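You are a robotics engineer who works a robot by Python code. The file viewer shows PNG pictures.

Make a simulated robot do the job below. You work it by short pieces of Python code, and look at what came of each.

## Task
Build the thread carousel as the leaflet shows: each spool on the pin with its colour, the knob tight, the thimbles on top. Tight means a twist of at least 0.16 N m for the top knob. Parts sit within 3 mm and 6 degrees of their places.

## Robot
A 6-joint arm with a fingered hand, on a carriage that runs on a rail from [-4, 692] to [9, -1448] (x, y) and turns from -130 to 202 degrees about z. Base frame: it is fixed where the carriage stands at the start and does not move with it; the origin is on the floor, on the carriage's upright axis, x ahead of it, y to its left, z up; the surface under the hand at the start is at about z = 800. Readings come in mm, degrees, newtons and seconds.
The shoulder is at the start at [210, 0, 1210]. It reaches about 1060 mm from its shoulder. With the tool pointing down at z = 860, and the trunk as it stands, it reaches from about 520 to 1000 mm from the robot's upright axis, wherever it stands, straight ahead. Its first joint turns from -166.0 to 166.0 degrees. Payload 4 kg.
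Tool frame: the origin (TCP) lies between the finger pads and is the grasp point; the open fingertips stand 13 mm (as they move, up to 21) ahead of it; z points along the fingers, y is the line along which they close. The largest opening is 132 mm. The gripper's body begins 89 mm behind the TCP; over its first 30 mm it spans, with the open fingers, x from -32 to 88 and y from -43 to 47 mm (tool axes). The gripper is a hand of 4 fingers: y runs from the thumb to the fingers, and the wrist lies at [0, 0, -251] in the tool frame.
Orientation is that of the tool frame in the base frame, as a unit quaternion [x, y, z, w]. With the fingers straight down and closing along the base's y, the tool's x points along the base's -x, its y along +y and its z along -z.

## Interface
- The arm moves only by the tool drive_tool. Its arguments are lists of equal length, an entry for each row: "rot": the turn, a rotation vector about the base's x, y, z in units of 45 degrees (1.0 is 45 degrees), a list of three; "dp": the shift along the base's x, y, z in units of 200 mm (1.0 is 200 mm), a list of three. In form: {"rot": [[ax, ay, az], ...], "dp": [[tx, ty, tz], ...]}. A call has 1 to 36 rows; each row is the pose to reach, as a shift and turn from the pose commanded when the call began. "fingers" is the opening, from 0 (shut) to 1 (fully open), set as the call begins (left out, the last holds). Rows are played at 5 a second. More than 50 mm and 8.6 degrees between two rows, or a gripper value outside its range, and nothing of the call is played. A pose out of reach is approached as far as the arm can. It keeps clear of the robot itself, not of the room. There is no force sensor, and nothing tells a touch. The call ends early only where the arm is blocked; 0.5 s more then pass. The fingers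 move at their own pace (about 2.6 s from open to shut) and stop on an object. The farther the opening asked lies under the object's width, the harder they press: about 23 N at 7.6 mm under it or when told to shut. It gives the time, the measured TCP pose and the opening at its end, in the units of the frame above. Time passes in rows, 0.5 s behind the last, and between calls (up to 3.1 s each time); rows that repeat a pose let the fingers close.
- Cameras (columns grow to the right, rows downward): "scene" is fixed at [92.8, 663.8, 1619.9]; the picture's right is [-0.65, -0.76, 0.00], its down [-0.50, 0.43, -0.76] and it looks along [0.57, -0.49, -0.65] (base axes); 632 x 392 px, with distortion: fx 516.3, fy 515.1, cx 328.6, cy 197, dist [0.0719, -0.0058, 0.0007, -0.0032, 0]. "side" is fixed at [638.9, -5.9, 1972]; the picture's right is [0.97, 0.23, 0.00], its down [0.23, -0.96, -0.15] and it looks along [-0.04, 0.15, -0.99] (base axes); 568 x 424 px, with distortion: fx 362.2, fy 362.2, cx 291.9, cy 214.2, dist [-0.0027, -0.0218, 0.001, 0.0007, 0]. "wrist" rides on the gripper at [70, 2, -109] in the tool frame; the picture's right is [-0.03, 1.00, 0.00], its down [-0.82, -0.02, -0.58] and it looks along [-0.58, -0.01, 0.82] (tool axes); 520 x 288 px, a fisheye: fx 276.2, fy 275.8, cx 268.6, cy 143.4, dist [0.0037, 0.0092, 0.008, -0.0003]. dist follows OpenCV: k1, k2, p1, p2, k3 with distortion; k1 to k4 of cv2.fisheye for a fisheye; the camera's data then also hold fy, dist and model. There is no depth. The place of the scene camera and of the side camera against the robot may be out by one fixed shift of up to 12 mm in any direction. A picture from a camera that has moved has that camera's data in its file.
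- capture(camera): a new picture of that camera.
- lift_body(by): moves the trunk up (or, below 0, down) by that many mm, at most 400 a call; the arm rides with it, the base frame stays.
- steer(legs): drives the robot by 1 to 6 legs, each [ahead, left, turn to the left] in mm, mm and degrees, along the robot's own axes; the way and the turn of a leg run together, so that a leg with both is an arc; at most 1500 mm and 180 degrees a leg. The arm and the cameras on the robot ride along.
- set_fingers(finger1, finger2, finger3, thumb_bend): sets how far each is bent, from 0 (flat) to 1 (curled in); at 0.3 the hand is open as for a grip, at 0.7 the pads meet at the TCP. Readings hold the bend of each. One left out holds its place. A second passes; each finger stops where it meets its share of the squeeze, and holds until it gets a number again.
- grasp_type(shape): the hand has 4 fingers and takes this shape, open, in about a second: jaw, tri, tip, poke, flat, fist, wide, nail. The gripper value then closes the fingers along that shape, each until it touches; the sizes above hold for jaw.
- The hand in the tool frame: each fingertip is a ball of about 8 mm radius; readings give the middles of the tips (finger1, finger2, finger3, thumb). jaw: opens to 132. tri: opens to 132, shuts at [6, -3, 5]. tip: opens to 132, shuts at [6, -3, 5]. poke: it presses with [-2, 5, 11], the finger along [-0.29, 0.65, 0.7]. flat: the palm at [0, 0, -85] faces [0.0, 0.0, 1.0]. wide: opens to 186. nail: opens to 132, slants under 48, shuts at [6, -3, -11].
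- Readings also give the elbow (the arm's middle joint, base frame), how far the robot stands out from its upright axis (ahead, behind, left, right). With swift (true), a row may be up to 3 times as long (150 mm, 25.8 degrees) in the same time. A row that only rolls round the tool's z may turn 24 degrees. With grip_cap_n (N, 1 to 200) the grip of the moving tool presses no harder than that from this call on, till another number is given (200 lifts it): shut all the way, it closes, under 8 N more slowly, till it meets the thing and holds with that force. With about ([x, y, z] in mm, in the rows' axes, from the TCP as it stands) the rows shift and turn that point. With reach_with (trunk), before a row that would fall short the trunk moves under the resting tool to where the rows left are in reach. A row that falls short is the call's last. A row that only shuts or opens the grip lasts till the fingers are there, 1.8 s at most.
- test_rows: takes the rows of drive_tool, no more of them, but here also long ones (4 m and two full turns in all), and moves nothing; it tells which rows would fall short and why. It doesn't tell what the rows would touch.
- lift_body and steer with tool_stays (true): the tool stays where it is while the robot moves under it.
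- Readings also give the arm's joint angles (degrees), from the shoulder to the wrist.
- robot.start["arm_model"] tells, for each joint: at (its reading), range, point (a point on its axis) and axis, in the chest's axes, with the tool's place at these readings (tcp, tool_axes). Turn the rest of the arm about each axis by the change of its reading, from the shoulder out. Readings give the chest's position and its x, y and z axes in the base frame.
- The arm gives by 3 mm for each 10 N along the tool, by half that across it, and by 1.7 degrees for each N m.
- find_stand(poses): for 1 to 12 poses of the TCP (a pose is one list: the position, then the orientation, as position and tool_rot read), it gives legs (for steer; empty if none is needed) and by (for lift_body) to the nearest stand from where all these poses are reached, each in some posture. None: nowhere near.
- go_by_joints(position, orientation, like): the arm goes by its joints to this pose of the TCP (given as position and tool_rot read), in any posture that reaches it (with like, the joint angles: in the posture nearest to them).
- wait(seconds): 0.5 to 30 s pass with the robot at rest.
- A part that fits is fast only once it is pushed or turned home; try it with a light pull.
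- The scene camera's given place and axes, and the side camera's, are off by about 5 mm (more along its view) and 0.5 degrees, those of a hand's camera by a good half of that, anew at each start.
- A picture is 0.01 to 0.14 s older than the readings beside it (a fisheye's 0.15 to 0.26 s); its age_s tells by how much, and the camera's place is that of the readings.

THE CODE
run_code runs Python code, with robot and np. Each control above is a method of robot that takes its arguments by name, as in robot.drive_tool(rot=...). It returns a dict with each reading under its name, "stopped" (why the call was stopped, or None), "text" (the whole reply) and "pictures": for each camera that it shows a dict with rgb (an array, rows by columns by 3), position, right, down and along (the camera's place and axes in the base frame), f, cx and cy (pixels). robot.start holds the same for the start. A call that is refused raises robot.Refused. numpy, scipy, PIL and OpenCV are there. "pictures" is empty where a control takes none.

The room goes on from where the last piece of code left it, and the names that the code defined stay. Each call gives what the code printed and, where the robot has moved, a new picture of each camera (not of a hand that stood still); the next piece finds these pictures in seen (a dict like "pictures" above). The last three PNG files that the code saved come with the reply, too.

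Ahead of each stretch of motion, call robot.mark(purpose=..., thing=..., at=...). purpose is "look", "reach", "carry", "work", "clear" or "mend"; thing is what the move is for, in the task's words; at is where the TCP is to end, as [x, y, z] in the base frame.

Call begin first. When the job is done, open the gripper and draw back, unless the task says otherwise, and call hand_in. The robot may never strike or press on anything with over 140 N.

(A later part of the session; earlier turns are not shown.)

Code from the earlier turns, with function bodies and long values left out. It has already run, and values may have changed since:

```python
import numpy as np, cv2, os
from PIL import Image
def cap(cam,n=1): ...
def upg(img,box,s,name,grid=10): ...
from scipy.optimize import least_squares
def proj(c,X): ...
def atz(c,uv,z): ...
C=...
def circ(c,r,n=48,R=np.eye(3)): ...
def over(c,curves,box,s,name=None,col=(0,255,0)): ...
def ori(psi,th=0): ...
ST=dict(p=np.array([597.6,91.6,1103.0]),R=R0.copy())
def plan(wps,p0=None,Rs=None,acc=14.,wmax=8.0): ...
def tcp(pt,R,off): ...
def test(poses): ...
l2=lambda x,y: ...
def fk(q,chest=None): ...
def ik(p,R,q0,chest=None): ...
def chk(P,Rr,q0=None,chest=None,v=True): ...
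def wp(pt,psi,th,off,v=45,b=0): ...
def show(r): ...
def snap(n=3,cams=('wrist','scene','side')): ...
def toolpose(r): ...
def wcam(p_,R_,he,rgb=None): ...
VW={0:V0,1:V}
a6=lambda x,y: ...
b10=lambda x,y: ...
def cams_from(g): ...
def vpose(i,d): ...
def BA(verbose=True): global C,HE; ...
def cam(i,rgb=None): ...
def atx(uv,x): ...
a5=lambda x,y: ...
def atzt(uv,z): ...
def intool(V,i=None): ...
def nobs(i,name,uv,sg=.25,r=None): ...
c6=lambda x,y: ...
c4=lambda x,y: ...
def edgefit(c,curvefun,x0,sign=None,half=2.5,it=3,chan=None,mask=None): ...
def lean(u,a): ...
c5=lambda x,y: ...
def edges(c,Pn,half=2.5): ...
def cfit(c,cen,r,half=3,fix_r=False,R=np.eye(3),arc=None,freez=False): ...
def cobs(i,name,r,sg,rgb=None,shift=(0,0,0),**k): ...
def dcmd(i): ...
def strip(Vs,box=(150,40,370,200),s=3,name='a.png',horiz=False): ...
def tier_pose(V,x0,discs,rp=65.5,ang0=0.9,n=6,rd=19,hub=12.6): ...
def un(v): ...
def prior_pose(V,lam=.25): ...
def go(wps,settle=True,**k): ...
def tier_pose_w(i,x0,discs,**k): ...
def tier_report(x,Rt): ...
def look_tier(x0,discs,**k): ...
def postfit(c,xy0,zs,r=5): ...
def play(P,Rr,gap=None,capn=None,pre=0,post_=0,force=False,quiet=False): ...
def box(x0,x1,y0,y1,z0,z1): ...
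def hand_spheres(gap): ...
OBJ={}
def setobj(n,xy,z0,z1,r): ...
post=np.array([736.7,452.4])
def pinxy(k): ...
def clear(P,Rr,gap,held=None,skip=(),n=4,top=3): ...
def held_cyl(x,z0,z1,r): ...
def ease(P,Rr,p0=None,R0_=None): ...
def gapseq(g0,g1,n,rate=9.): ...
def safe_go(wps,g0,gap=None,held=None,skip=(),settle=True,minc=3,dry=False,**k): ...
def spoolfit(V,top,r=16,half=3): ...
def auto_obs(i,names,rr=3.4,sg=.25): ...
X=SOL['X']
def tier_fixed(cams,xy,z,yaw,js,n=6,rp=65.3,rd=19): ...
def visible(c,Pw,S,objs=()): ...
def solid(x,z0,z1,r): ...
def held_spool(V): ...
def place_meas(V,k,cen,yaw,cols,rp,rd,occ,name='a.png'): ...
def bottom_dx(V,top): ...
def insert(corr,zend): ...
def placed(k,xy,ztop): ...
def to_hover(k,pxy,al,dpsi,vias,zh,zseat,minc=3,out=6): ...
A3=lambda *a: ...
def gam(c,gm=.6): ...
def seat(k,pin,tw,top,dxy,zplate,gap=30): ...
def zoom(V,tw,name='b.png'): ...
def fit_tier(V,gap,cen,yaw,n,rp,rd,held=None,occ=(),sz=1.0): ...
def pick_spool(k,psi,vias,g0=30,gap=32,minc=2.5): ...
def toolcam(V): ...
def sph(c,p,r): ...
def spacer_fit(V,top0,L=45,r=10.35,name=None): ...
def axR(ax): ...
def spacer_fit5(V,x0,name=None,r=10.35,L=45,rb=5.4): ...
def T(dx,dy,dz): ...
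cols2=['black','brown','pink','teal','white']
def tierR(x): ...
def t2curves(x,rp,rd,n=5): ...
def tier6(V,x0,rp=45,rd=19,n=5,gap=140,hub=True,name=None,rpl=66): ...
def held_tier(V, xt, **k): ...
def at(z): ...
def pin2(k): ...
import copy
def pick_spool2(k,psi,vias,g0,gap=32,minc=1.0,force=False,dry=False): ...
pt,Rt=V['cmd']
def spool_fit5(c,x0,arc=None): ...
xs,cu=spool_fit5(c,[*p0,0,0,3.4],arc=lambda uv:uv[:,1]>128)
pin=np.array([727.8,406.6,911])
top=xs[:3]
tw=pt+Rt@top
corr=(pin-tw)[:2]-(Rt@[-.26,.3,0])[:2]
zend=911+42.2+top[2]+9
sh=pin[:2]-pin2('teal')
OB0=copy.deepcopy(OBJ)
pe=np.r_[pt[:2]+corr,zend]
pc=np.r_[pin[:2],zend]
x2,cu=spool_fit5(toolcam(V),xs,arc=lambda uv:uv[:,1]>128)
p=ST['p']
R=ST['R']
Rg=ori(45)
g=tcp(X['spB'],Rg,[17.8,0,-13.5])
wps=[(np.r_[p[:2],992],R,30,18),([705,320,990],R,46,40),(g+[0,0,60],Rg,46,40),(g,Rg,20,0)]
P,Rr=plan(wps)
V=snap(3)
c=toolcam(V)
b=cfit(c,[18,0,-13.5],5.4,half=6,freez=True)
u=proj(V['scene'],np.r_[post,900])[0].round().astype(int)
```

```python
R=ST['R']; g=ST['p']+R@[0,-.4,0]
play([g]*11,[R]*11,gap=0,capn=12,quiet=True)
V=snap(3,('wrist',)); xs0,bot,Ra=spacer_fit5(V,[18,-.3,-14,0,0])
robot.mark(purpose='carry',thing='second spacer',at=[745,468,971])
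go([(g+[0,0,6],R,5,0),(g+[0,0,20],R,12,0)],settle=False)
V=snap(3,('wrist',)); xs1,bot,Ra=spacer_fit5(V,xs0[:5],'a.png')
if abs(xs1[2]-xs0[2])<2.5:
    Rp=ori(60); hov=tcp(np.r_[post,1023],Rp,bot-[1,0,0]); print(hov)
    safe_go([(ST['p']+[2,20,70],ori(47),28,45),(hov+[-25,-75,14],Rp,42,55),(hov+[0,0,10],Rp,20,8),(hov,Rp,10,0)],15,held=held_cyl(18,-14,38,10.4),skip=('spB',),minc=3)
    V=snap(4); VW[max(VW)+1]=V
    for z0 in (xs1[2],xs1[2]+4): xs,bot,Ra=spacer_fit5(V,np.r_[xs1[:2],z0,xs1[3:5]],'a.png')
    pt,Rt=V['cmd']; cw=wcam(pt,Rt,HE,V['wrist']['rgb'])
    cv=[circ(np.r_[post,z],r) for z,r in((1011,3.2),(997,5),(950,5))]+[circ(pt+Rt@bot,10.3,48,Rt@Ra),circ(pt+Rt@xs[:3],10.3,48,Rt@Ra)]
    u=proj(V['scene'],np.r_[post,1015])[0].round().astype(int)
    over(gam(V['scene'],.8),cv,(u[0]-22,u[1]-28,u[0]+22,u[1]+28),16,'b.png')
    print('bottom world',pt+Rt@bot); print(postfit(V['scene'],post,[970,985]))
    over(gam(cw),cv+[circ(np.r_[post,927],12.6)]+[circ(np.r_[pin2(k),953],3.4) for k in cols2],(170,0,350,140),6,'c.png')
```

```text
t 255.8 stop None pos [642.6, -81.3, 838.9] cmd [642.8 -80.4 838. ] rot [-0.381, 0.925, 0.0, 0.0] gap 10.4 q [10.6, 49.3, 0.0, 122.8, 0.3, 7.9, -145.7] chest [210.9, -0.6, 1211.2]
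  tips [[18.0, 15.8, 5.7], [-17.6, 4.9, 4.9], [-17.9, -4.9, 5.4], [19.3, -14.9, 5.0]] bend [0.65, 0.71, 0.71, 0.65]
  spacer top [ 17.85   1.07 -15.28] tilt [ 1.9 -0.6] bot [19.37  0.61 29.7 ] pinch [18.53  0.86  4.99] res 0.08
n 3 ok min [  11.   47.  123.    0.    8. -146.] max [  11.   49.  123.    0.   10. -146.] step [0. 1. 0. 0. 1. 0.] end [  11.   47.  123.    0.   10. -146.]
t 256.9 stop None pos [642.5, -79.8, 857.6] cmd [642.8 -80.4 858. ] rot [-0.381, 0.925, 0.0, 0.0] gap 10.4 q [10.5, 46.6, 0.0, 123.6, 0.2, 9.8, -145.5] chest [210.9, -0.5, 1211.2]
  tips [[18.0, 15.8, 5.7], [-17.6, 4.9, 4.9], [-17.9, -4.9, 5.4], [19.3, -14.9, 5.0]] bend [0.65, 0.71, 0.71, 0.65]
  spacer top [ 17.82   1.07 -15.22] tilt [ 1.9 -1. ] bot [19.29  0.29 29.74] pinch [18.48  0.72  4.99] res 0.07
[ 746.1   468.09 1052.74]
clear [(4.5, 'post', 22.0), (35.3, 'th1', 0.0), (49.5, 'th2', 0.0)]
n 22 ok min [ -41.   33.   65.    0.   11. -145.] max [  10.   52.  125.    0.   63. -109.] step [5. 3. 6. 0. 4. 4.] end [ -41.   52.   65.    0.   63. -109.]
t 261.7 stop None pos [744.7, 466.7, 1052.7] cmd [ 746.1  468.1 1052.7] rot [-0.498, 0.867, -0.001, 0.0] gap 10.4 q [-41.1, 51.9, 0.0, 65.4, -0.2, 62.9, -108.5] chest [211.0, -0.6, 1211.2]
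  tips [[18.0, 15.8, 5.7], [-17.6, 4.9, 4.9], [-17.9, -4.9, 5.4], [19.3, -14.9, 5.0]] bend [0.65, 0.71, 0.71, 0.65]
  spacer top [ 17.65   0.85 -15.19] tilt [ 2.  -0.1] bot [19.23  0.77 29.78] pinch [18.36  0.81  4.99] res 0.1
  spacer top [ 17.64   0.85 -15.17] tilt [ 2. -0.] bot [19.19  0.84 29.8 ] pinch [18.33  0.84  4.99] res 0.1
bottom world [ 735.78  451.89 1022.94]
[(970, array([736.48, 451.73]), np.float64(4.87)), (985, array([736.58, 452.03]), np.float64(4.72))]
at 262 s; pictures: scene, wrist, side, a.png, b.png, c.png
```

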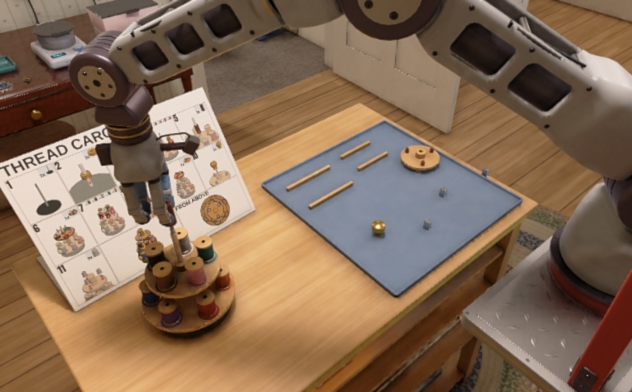

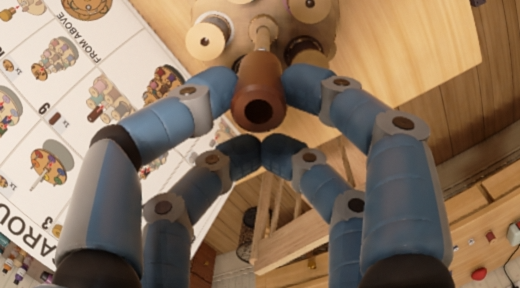

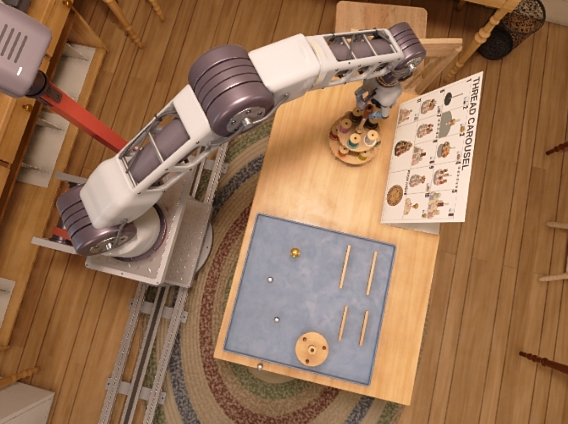

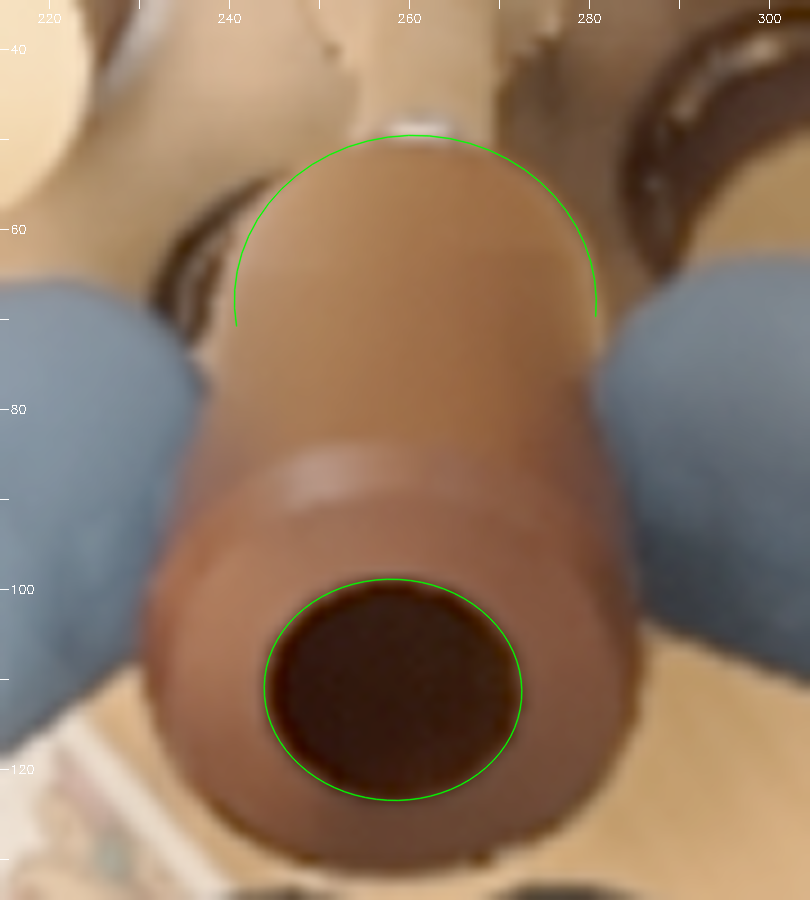

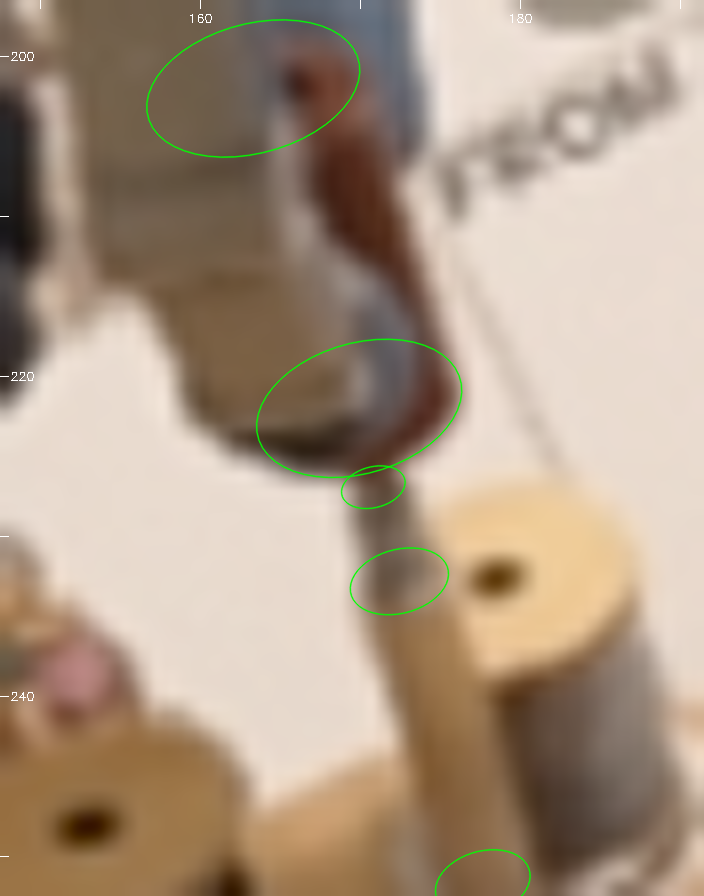

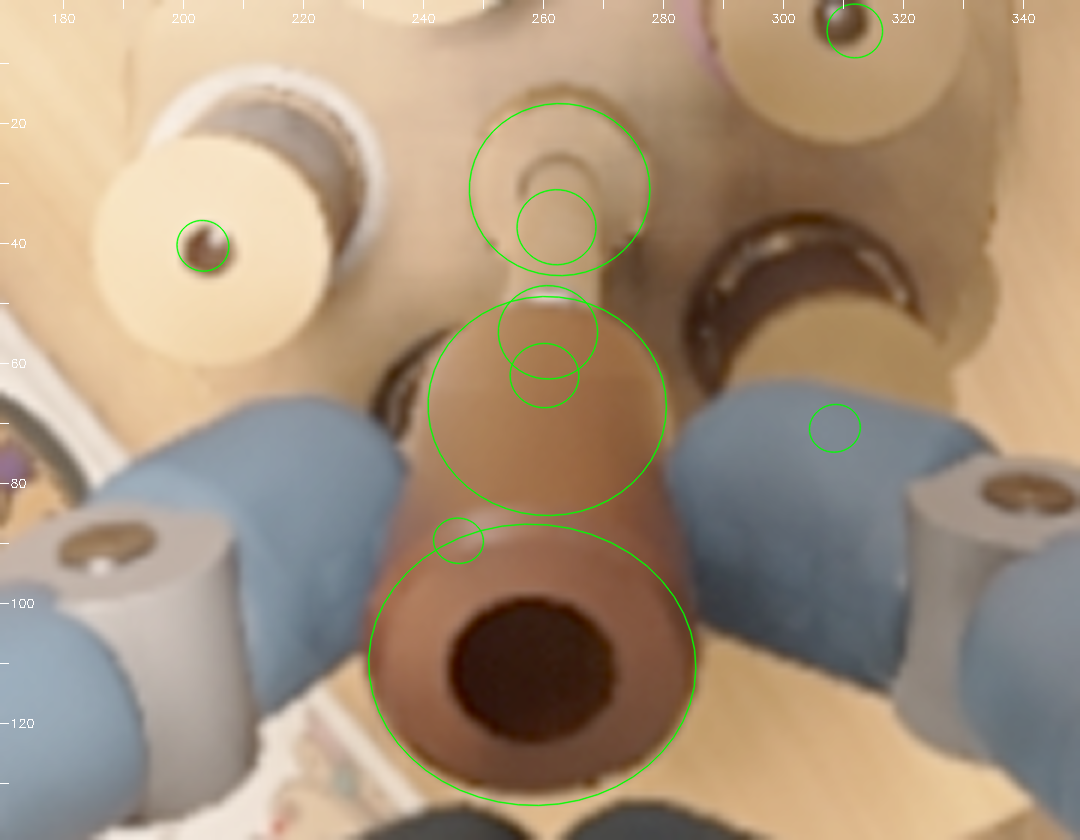

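```python
R=ST['R']; p0=ST['p']+R@[-.1,-.4,0]
go([(p0-[0,0,8],R,6,0),(p0-[0,0,32],R,6,0),(p0-[0,0,40],R,8,0)],settle=False)
V=snap(3,('wrist',)); xs2,bot,Ra=spacer_fit5(V,xs,'a.png')
if abs(xs2[2]-xs[2])<2.5 and abs(xs2[3]-xs[3])<4:
    p1=np.r_[p0[:2],971]; go([(p1,R,16,0)],settle=False)
    robot.mark(purpose='clear',thing='second spacer',at=[746,468,1045])
    play([p1],[R],gap=32,capn=200,quiet=True)
    V=snap(3); cw=wcam(*V['cmd'],HE,V['wrist']['rgb'])
    a=cfit(cw,np.r_[post,972.5],10.0,half=4,freez=True,arc=lambda uv:np.abs(uv[:,0]-257)>16); print(a)
    over(gam(cw),[circ(np.r_[post,972.5],9.2),circ(np.r_[post,927],10.3),circ(np.r_[post,927],12.6)],(190,10,330,150),6,'b.png')
```

```text
n 7 ok min [ -41.   52.   65.    0.   59. -109.] max [ -41.   55.   66.    0.   62. -109.] step [0. 0. 0. 0. 1. 0.] end [ -41.   55.   66.    0.   59. -109.]
t 263.4 stop None pos [746.2, 468.3, 1012.4] cmd [ 746.5  468.  1012.7] rot [-0.498, 0.867, -0.002, -0.001] gap 10.4 q [-41.2, 54.7, 0.0, 66.3, -0.2, 59.2, -108.5] chest [211.0, -0.6, 1211.2]
  tips [[18.0, 15.8, 5.7], [-17.6, 4.9, 4.9], [-17.9, -4.9, 5.4], [19.3, -14.9, 5.0]] bend [0.65, 0.71, 0.71, 0.65]
  spacer top [ 16.92   0.83 -15.31] tilt [ 4.6 -0.1] bot [20.54  0.73 29.55] pinch [18.56  0.78  4.93] res 0.07
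n 4 ok min [ -41.   55.   67.    0.   55. -109.] max [ -41.   58.   67.    0.   58. -109.] step [0. 1. 0. 0. 1. 0.] end [ -41.   58.   67.    0.   55. -109.]
t 264.5 stop None pos [746.5, 467.6, 970.6] cmd [746.5 468.  971. ] rot [-0.498, 0.867, -0.002, -0.001] gap 10.4 q [-41.1, 57.7, 0.0, 67.0, -0.2, 55.5, -108.5] chest [210.9, -0.7, 1211.2]
  tips [[18.0, 15.8, 5.7], [-17.6, 4.9, 4.9], [-17.9, -4.9, 5.4], [19.3, -14.9, 5.0]] bend [0.65, 0.71, 0.71, 0.65]
t 266.0 stop None pos [746.7, 467.9, 970.8] cmd [746.5 468.  971. ] rot [-0.498, 0.867, -0.001, 0.0] gap 33.1 q [-41.1, 57.7, 0.0, 66.9, -0.2, 55.5, -108.5] chest [210.9, -0.6, 1211.2]
  tips [[18.1, 24.9, 4.8], [-18.4, 23.7, 5.5], [-18.7, -22.9, 4.6], [19.0, -23.5, 4.6]] bend [0.6, 0.6, 0.61, 0.6]
(array([734.15, 447.91, 981.18]), 10.0, np.float64(0.16215473464056052), np.float64(0.4948453608247423))
at 266 s; pictures: scene, wrist, side, a.png, b.png
```

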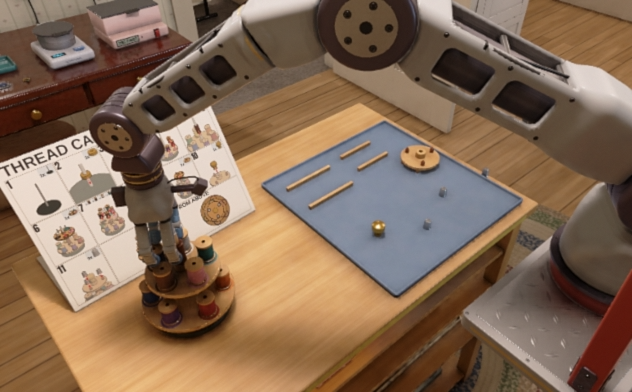

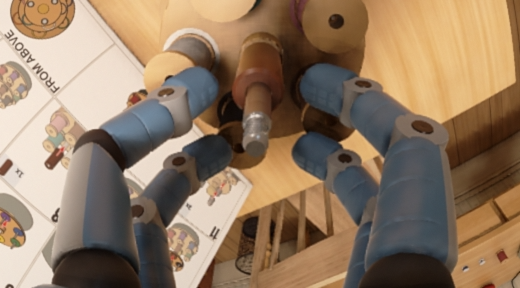

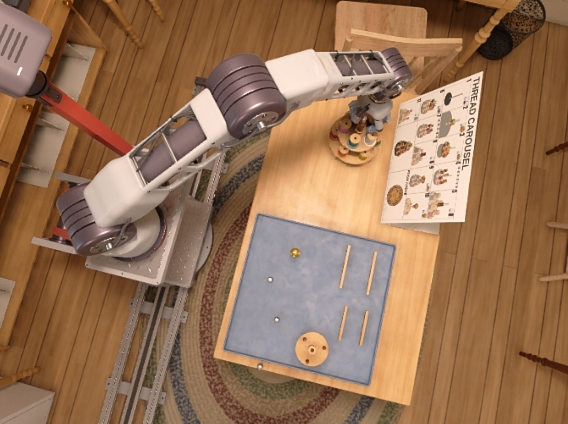

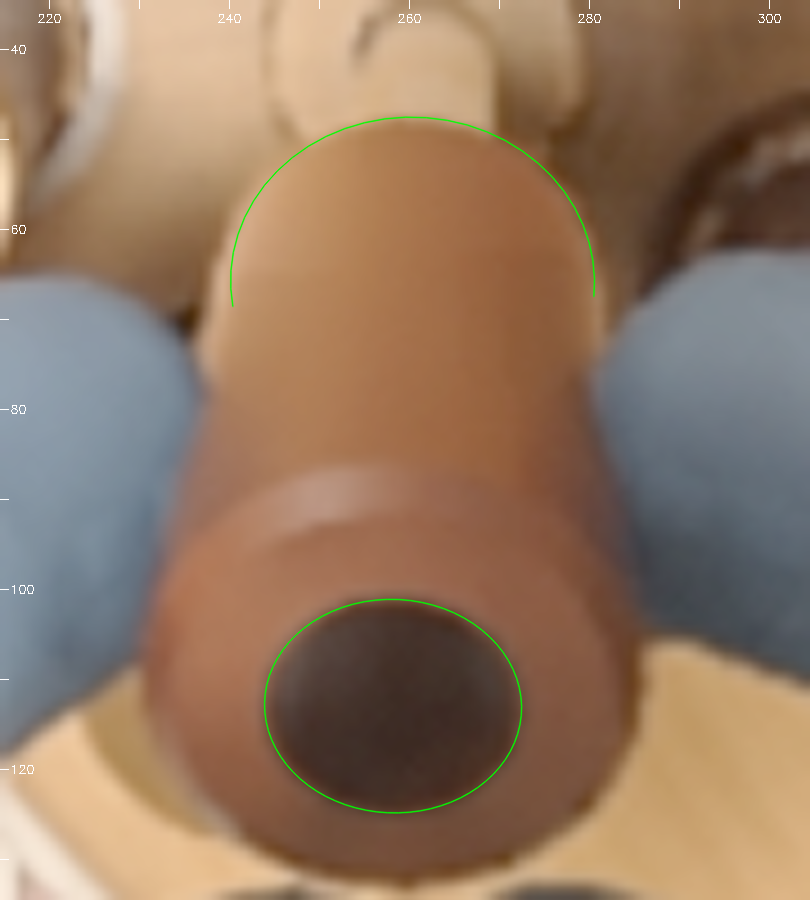

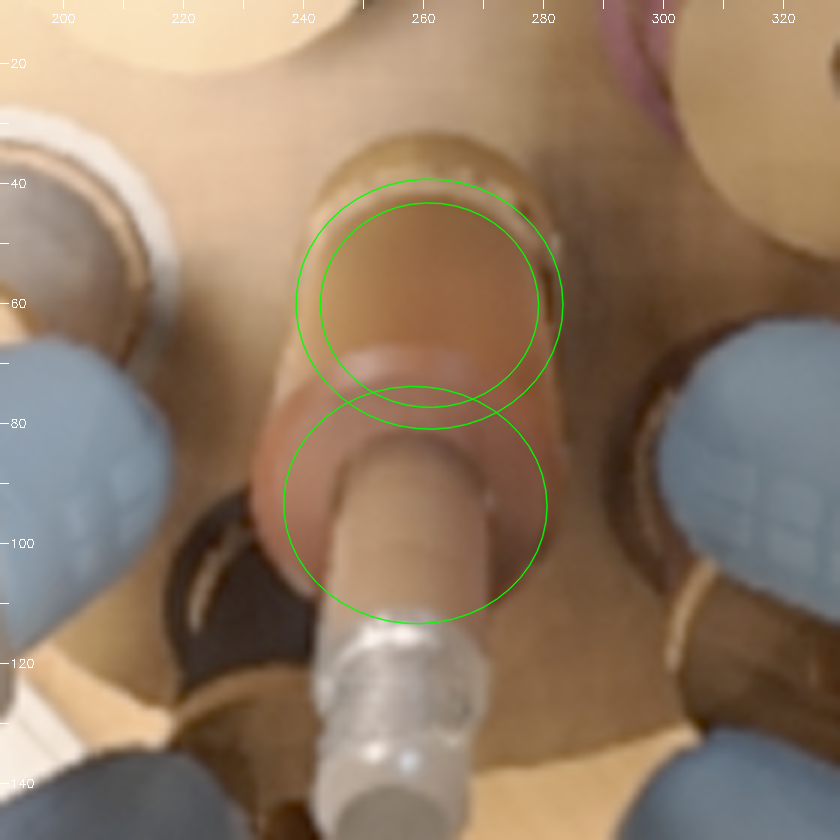

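```python
setobj('spB',post,927,972.5,10.4)
Vs_=dict(C['scene'],rgb=cap('scene',5)['rgb']); Vd_=dict(C['side'],rgb=cap('side',5)['rgb'])
t3=np.array([752,-224,825.])
a=cfit(Vd_,t3,51,half=2.5); print(a)
cv=[circ(a[0],a[1],96),circ(a[0]-[0,0,8],a[1],96),circ(a[0]+[0,0,16],12.6),circ(a[0]+[0,0,16],5.4)]
u=proj(Vs_,t3)[0].round().astype(int); i1=over(gam(Vs_,.8),cv,(u[0]-30,u[1]-25,u[0]+30,u[1]+25),12)
u=proj(Vd_,t3)[0].round().astype(int); i2=over(Vd_,cv,(u[0]-25,u[1]-25,u[0]+25,u[1]+25),12)
Image.fromarray(np.hstack([i1,i2])).save('a.png')
L=[]
for i in sorted(VW)[-7:]:
    im=VW[i]['wrist']['rgb']; L.append(im)
Image.fromarray(cv2.resize(np.vstack([np.hstack(L[1:3]),np.hstack(L[3:5]),np.hstack(L[5:7])]),None,fx=1.3,fy=1.3,interpolation=cv2.INTER_CUBIC)).save('b.png')
```

```text
(array([ 751.71, -223.19,  825.  ]), np.float64(49.68379778639205), np.float64(0.06299722339617099), np.float64(1.0))
at 266 s; pictures: a.png, b.png
```

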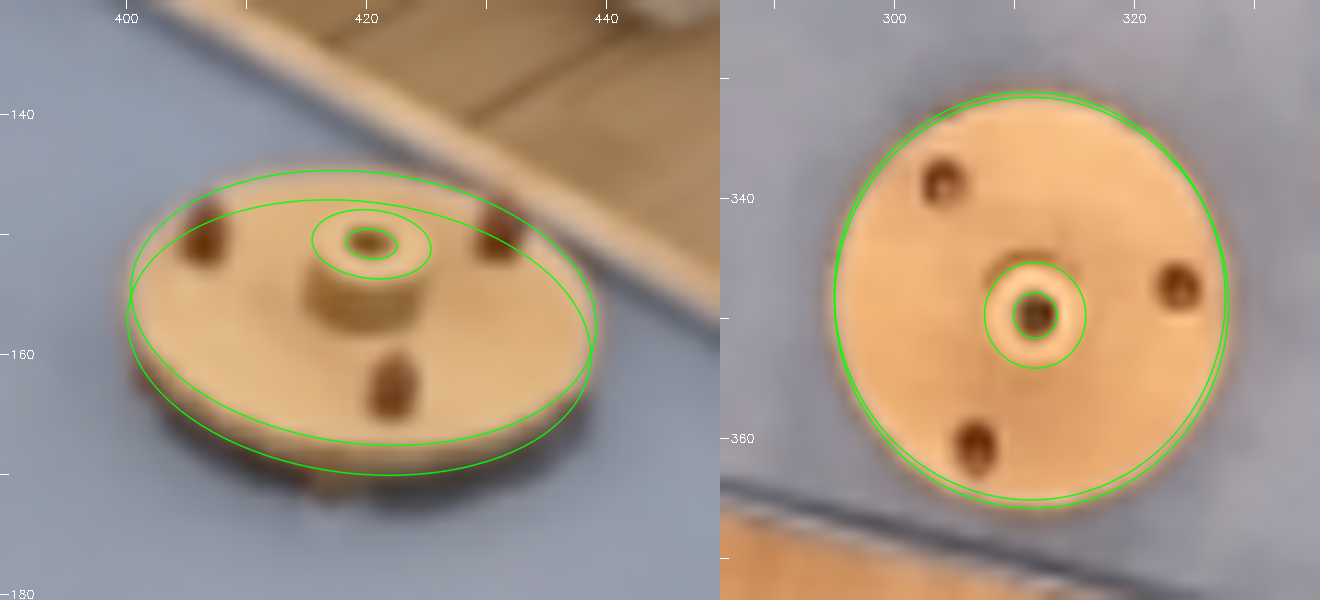

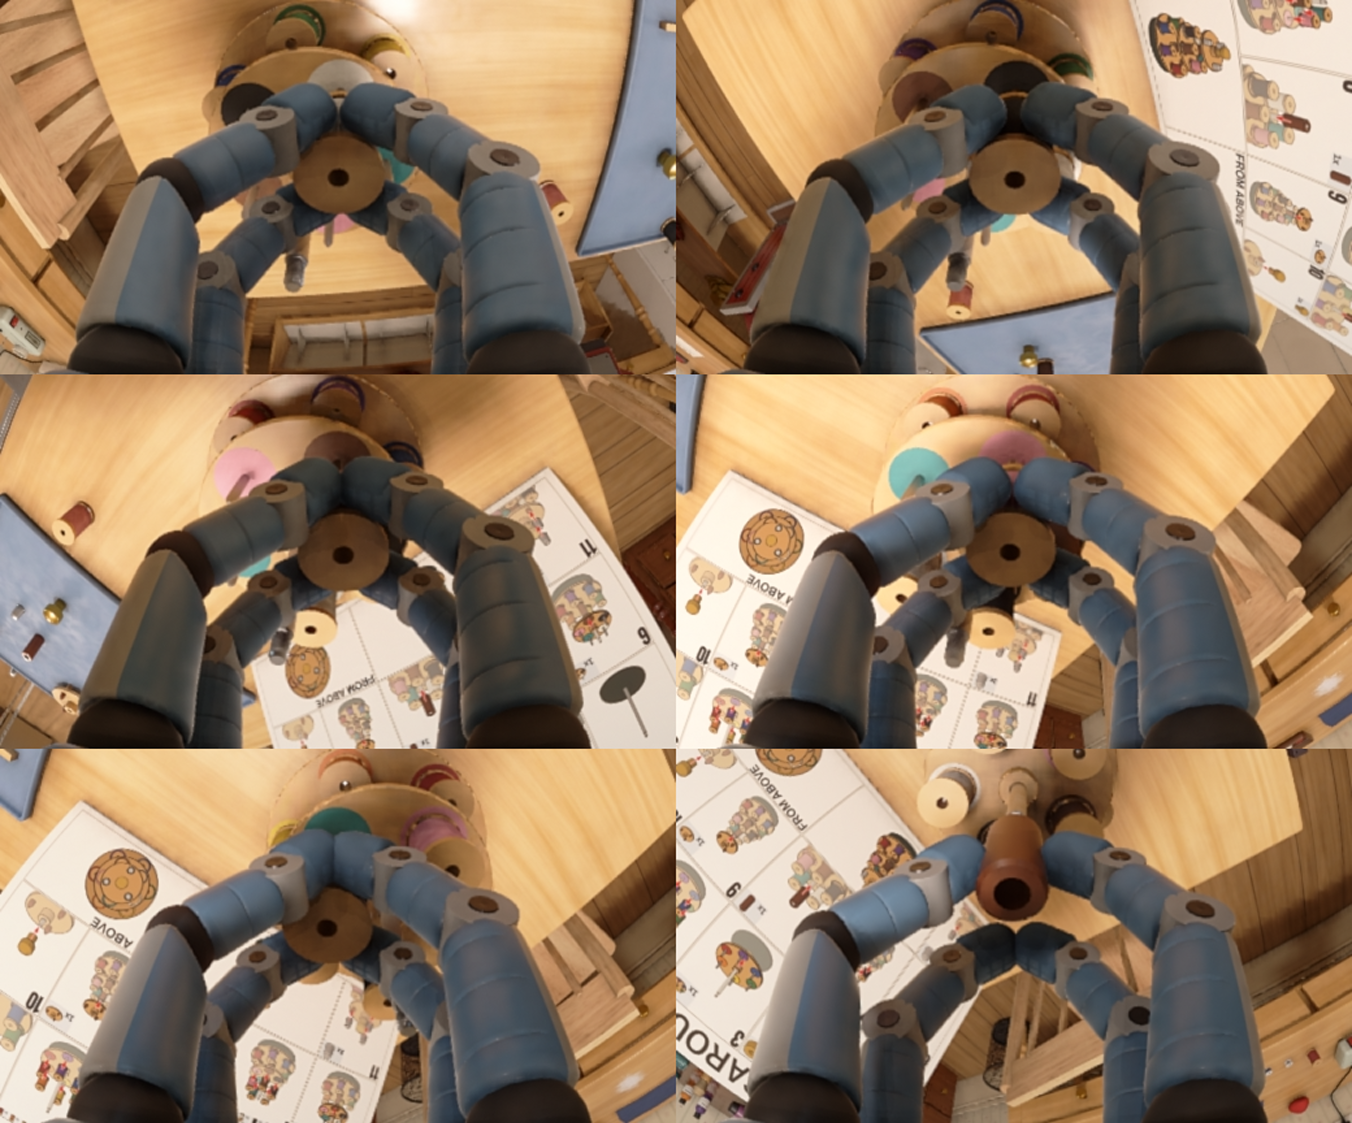

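```python
t3=np.array([751.7,-223.2,825.])
for uv in ([323.7,347.3],[304,338.8],[306.7,360.8]):
    d=atz(Vd_,uv,832)[:2]-t3[:2]; print(np.linalg.norm(d).round(1),np.degrees(np.arctan2(d[1],d[0])).round(1))
setobj('T3',t3,815,825,50); setobj('T3p',t3,815,842,42)
Rg=ori(-90); g=tcp(t3,Rg,[0,0,-1.5]); hov=g+[0,0,36]
robot.mark(purpose='reach',thing='top tier',at=g.round().tolist())
R=ST['R']; p=ST['p']
wps=[(np.r_[p[:2],1052],R,36,22),([750,90,1000],ori(-25),46,150),(hov+[0,0,50],Rg,46,45),(hov,Rg,22,0)]
safe_go(wps,33,gap=110,minc=2)
V=snap(3); VW[max(VW)+1]=V
Image.fromarray(cv2.resize(V['wrist']['rgb'],None,fx=2.5,fy=2.5,interpolation=cv2.INTER_CUBIC)).save('a.png')
```

```text
36.9 21.9
37.5 140.9
36.7 -100.4
clear [(3.5, 'black', 0.0), (3.5, 'brown', 0.0), (3.9, 'spB', 0.0)]
n 26 ok min [ -41.   37.   66.    0.   29. -109.] max [ 22.  57. 107.   0.  61. -22.] step [4. 3. 6. 0. 3. 6.] end [ 22.  55.  96.   0.  29. -22.]
t 271.5 stop None pos [751.7, -224.5, 858.7] cmd [ 751.7 -223.2  859.5] rot [0.706, 0.708, 0.001, -0.001] gap 109.0 q [22.5, 54.9, 0.0, 96.4, 0.4, 28.8, -23.1] chest [210.9, -0.6, 1211.2]
  tips [[18.0, 63.4, 5.1], [-18.4, 61.9, 6.0], [-18.1, -62.1, 5.9], [18.3, -63.3, 5.3]] bend [0.37, 0.37, 0.37, 0.37]
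at 272 s; pictures: scene, wrist, side, a.png
```

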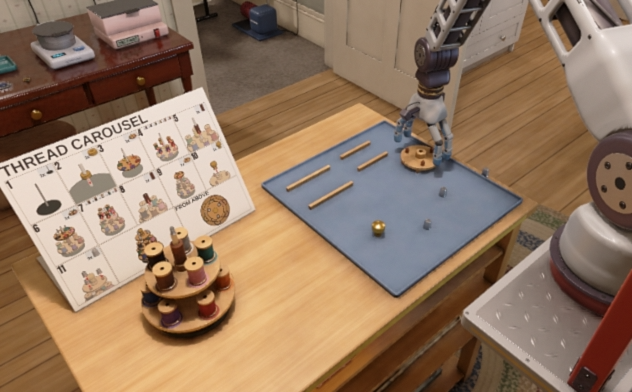

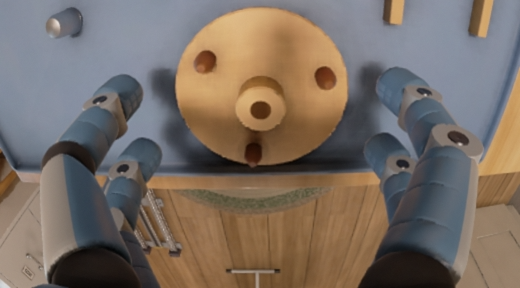

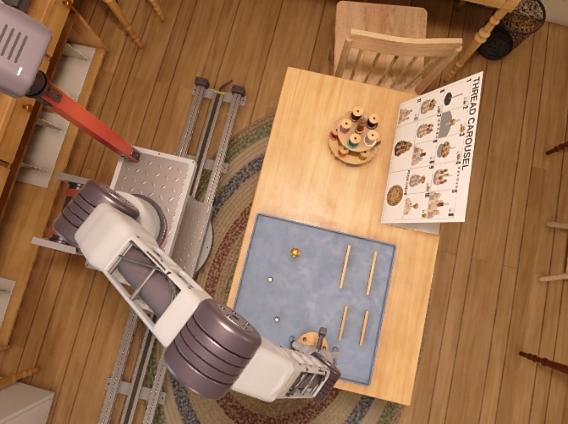

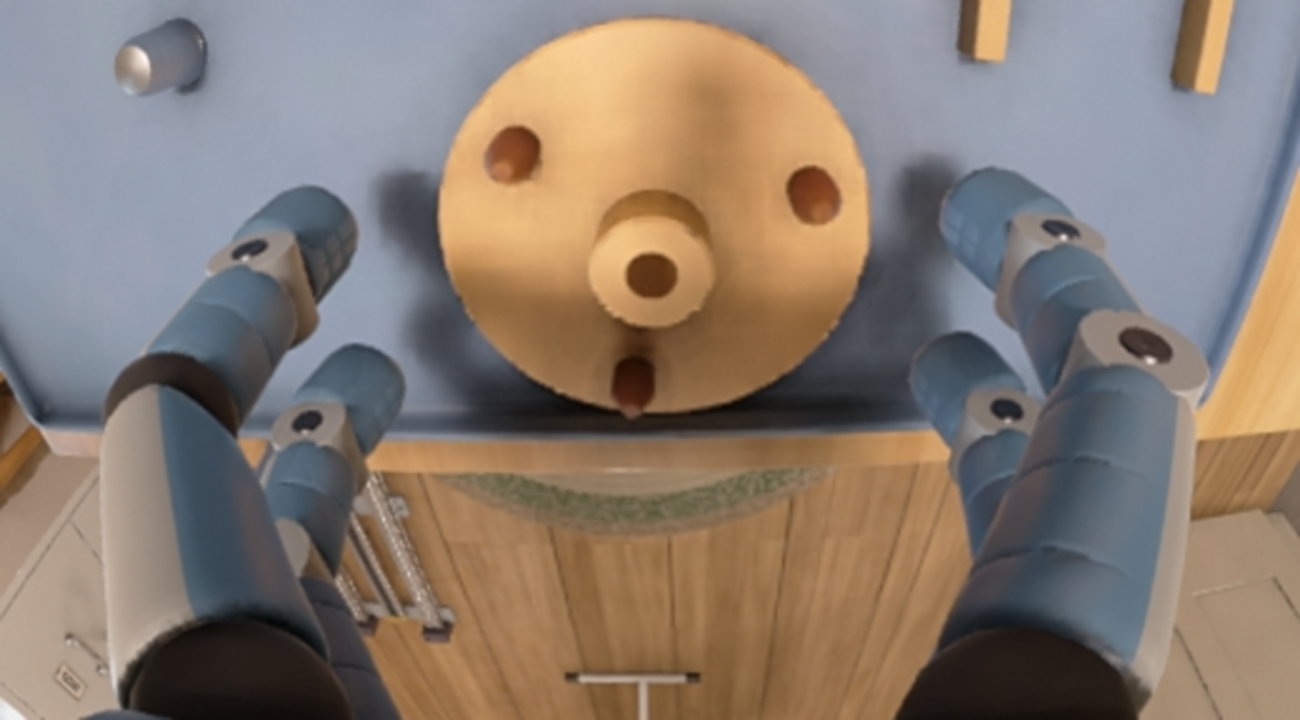

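```python
def t3curves(x,rpl=49.6,rpg=36.8):
    Rr=tierR(x); o=x[:3]
    L=[circ(o+16*Rr[:,2],5.42,60,Rr),circ(o-.4*Rr[:,2],rpl,160,Rr)]
    L+=[circ(o+Rr@[rpg*np.cos(2*np.pi*j/3),rpg*np.sin(2*np.pi*j/3),0],5.6,40,Rr) for j in range(3)]
    return L
def t3fit(V,x0,gap,free=False,name=None,rpl=49.6,rpg=36.8):
    pt,Rt=V['cmd']; c=wcam(pt,Rt,HE,V['wrist']['rgb']); S=hand_spheres(gap)[:72]; S[:,3]+=2.5; S=np.c_[pt+S[:,:3]@Rt.T,S[:,3]]
    x=np.r_[x0[:6],rpl,rpg].astype(float); xi=x.copy()
    for h in(4,2.5,1.8,1.8):
        cu=t3curves(x,*x[6:]); E=[list(edges(c,u,h)) for u in cu]
        for i,(e,u) in enumerate(zip(E,cu)):
            e[2]=e[2]&visible(c,u,S,[])
            cen=u[:-1].mean(0); v=c['position']-cen; v[2]=0; v/=np.linalg.norm(v); d=(u-cen)/np.linalg.norm(u-cen,axis=1)[:,None]
            if i==1: e[2]&=(d@v<.55)
            if i>1: e[2]&=(d@v>-.1)
        s=least_squares(lambda y:np.r_[np.concatenate([((proj(c,u)-tg)*N).sum(1)[ok] for u,(tg,N,ok) in zip(t3curves(y,*y[6:]),E)]),np.repeat((y[6:]-xi[6:])*(1e-3 if free else 1),30)],x,loss='cauchy',f_scale=.3); x=s.x
    Rr=tierR(x); print('  T3',x,'res',np.median(np.abs(s.fun[:-60])).round(2),'tool',Rt.T@(x[:3]-pt),'axis',np.degrees(Rt.T@Rr[:,2])[:2])
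    if name: over(c,t3curves(x,*x[6:]),(130,0,390,230),4,name)
    return x,c
x3_,c=t3fit(V,[*t3,0,0,20.5],109,free=True,name='a.png')
print(cfit(c,x3_[:3]+[0,0,16],5.42,freez=True))
upg(gam(V['wrist'],.7)['rgb'],(35,0,95,45),14,'b.png')
```

```text
T3 [ 751.71 -224.81  821.71    0.05    0.04   20.31   51.02   37.98] res 0.13 tool [-1.61  0.01 37.79] axis [-0.05  0.04]
(array([ 751.77, -224.07,  839.06]), 5.42, np.float64(0.09000334054799049), np.float64(1.0))
at 272 s; pictures: a.png, b.png
```

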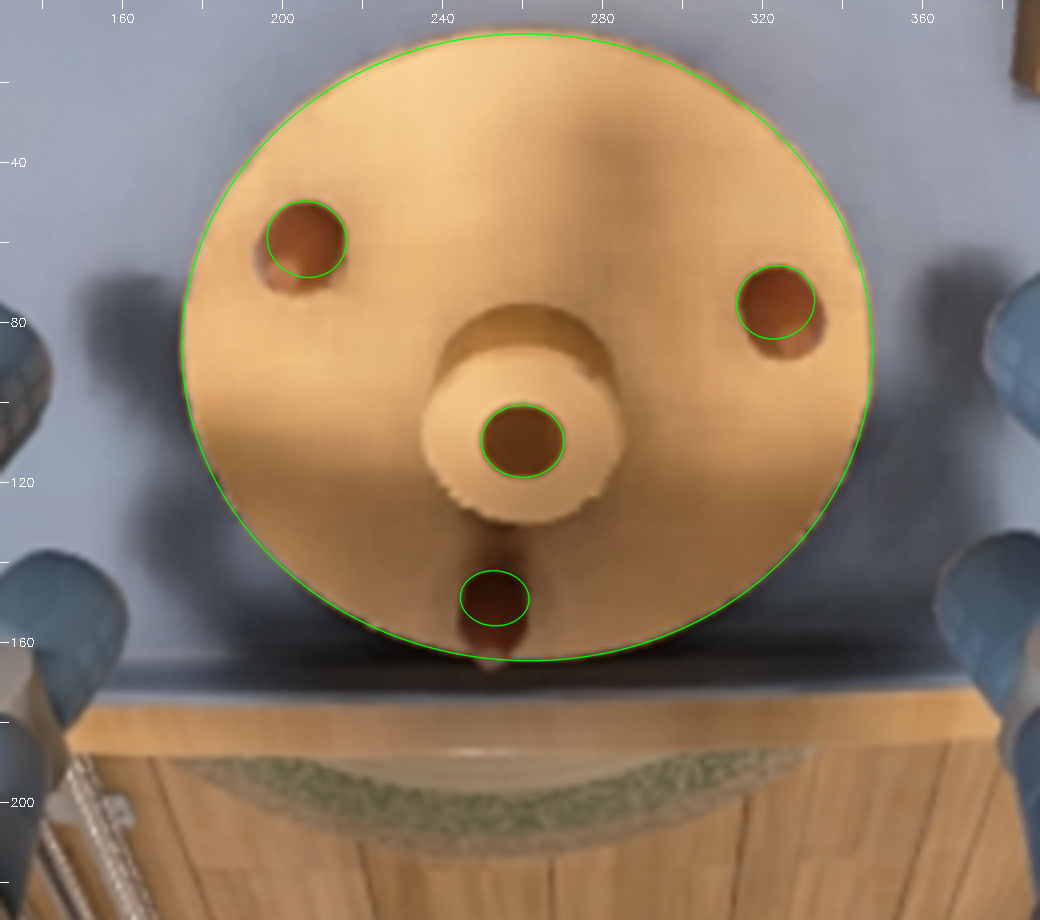

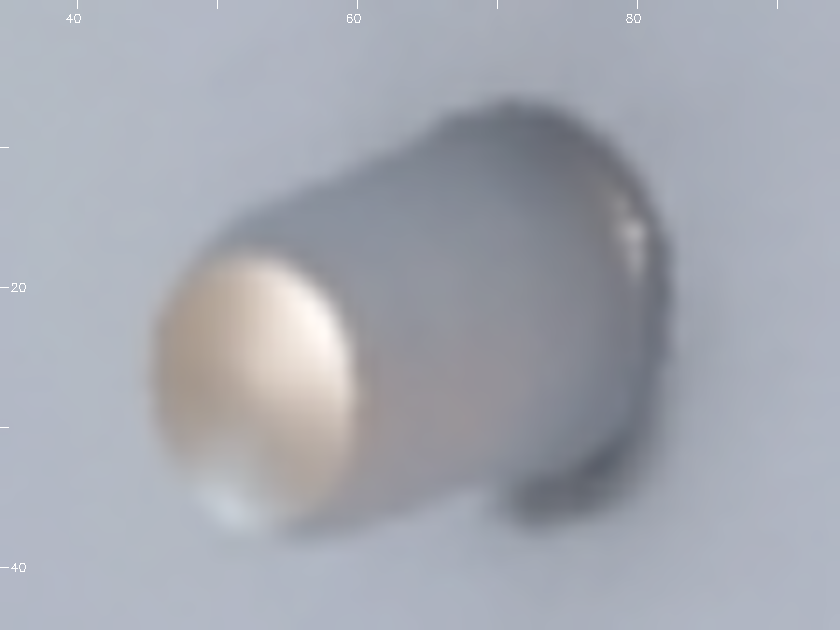

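```python
g=np.array([751.7,-223.7,823.2])
go([(g,Rg,16,0)],settle=False)
play([g]*5,[Rg]*5,gap=0,capn=12,quiet=True)
V=snap(3,('wrist',)); x1,c=t3fit(V,[751.7,-223.7,824.8,0,0,20.3],90,free=True,name='a.png',rpl=50,rpg=37.2)
print(cfit(c,x1[:3]+[0,0,16],5.42,freez=True))
```

```text
n 4 ok min [ 22.  56.  95.   0.  26. -22.] max [ 22.  59.  96.   0.  28. -22.] step [0. 1. 1. 0. 1. 1.] end [ 22.  59.  95.   0.  26. -22.]
t 272.7 stop None pos [751.8, -222.4, 822.5] cmd [ 751.7 -223.7  823.2] rot [0.706, 0.708, 0.001, -0.002] gap 109.0 q [22.5, 59.1, 0.0, 94.7, 0.5, 26.3, -23.1] chest [211.0, -0.6, 1211.2]
  tips [[18.0, 63.4, 5.1], [-18.4, 61.9, 6.0], [-18.1, -62.1, 5.9], [18.3, -63.3, 5.3]] bend [0.37, 0.37, 0.37, 0.37]
t 275.1 stop None pos [752.7, -223.2, 822.6] cmd [ 751.7 -223.7  823.2] rot [0.706, 0.708, 0.001, -0.002] gap 57.7 q [22.5, 59.2, 0.0, 94.4, 0.5, 26.6, -23.1] chest [211.0, -0.6, 1211.2]
  tips [[17.4, 32.3, 4.3], [-17.7, 33.5, 4.2], [-18.1, -35.7, 4.4], [18.8, -39.5, 5.3]] bend [0.55, 0.55, 0.53, 0.5]
  T3 [ 751.   -218.17  833.23   -4.61    2.22   16.57   44.05   32.1 ] res 0.42 tool [  5.53  -0.7  -10.03] axis [4.61 2.21]
(array([ 750.33, -226.32,  837.78]), 5.42, np.float64(0.3903196953917556), np.float64(0.3402061855670103))
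at 275 s; pictures: scene, wrist, side, a.png
```

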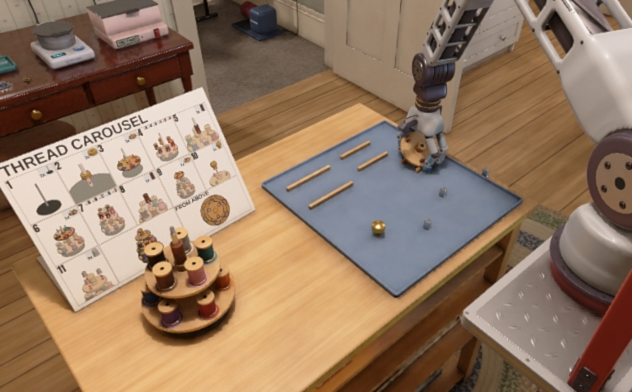

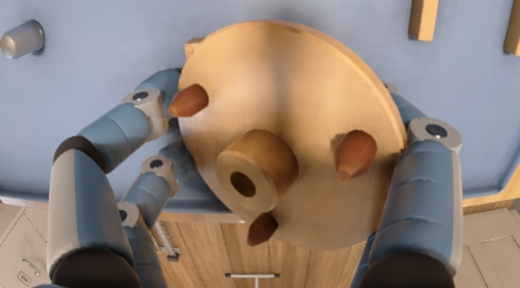

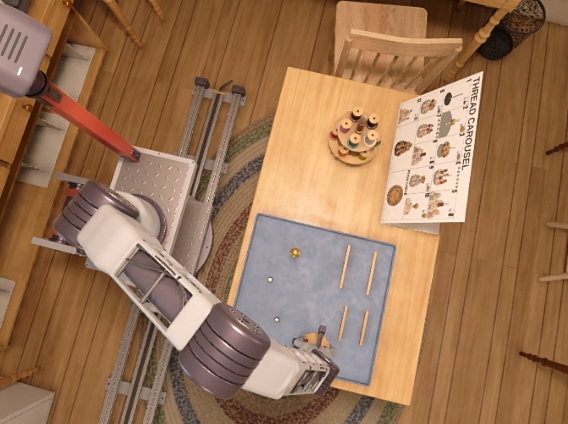

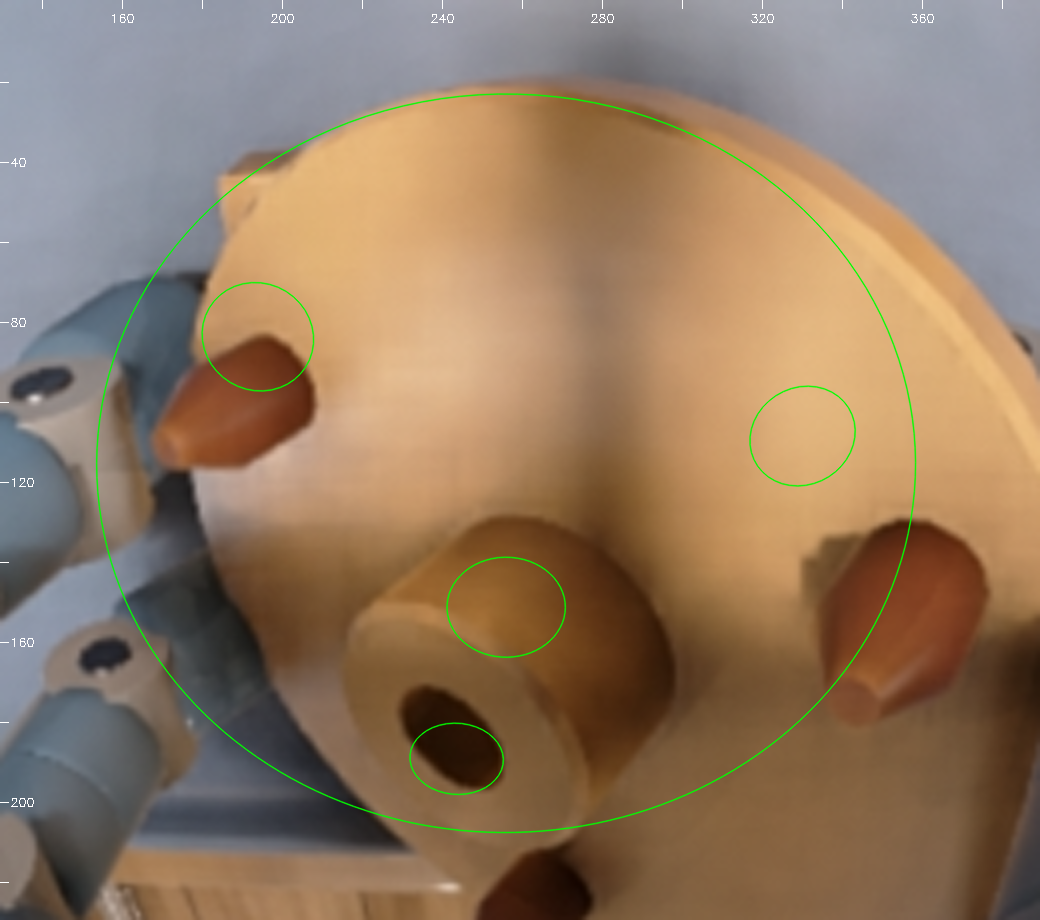

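```python
V=snap(4); pt,Rt=V['cmd']; cw=wcam(pt,Rt,HE,V['wrist']['rgb'])
upg(gam(V['wrist'],.7)['rgb'],(130,0,450,270),4,'a.png')
cs=dict(C['scene'],rgb=cap('scene',5)['rgb']); u=proj(cs,t3+[0,0,20])[0].round().astype(int); upg(gam(cs,.7)['rgb'],(u[0]-38,u[1]-38,u[0]+38,u[1]+32),12,'b.png')
# peg geometry from the hover picture
c0=wcam(*VW[max(VW)]['cmd'],HE,VW[max(VW)]['wrist']['rgb']); upg(gam(c0,.7)['rgb'],(185,40,345,175),7,'c.png')
```

```text
at 275 s; pictures: a.png, b.png, c.png
```

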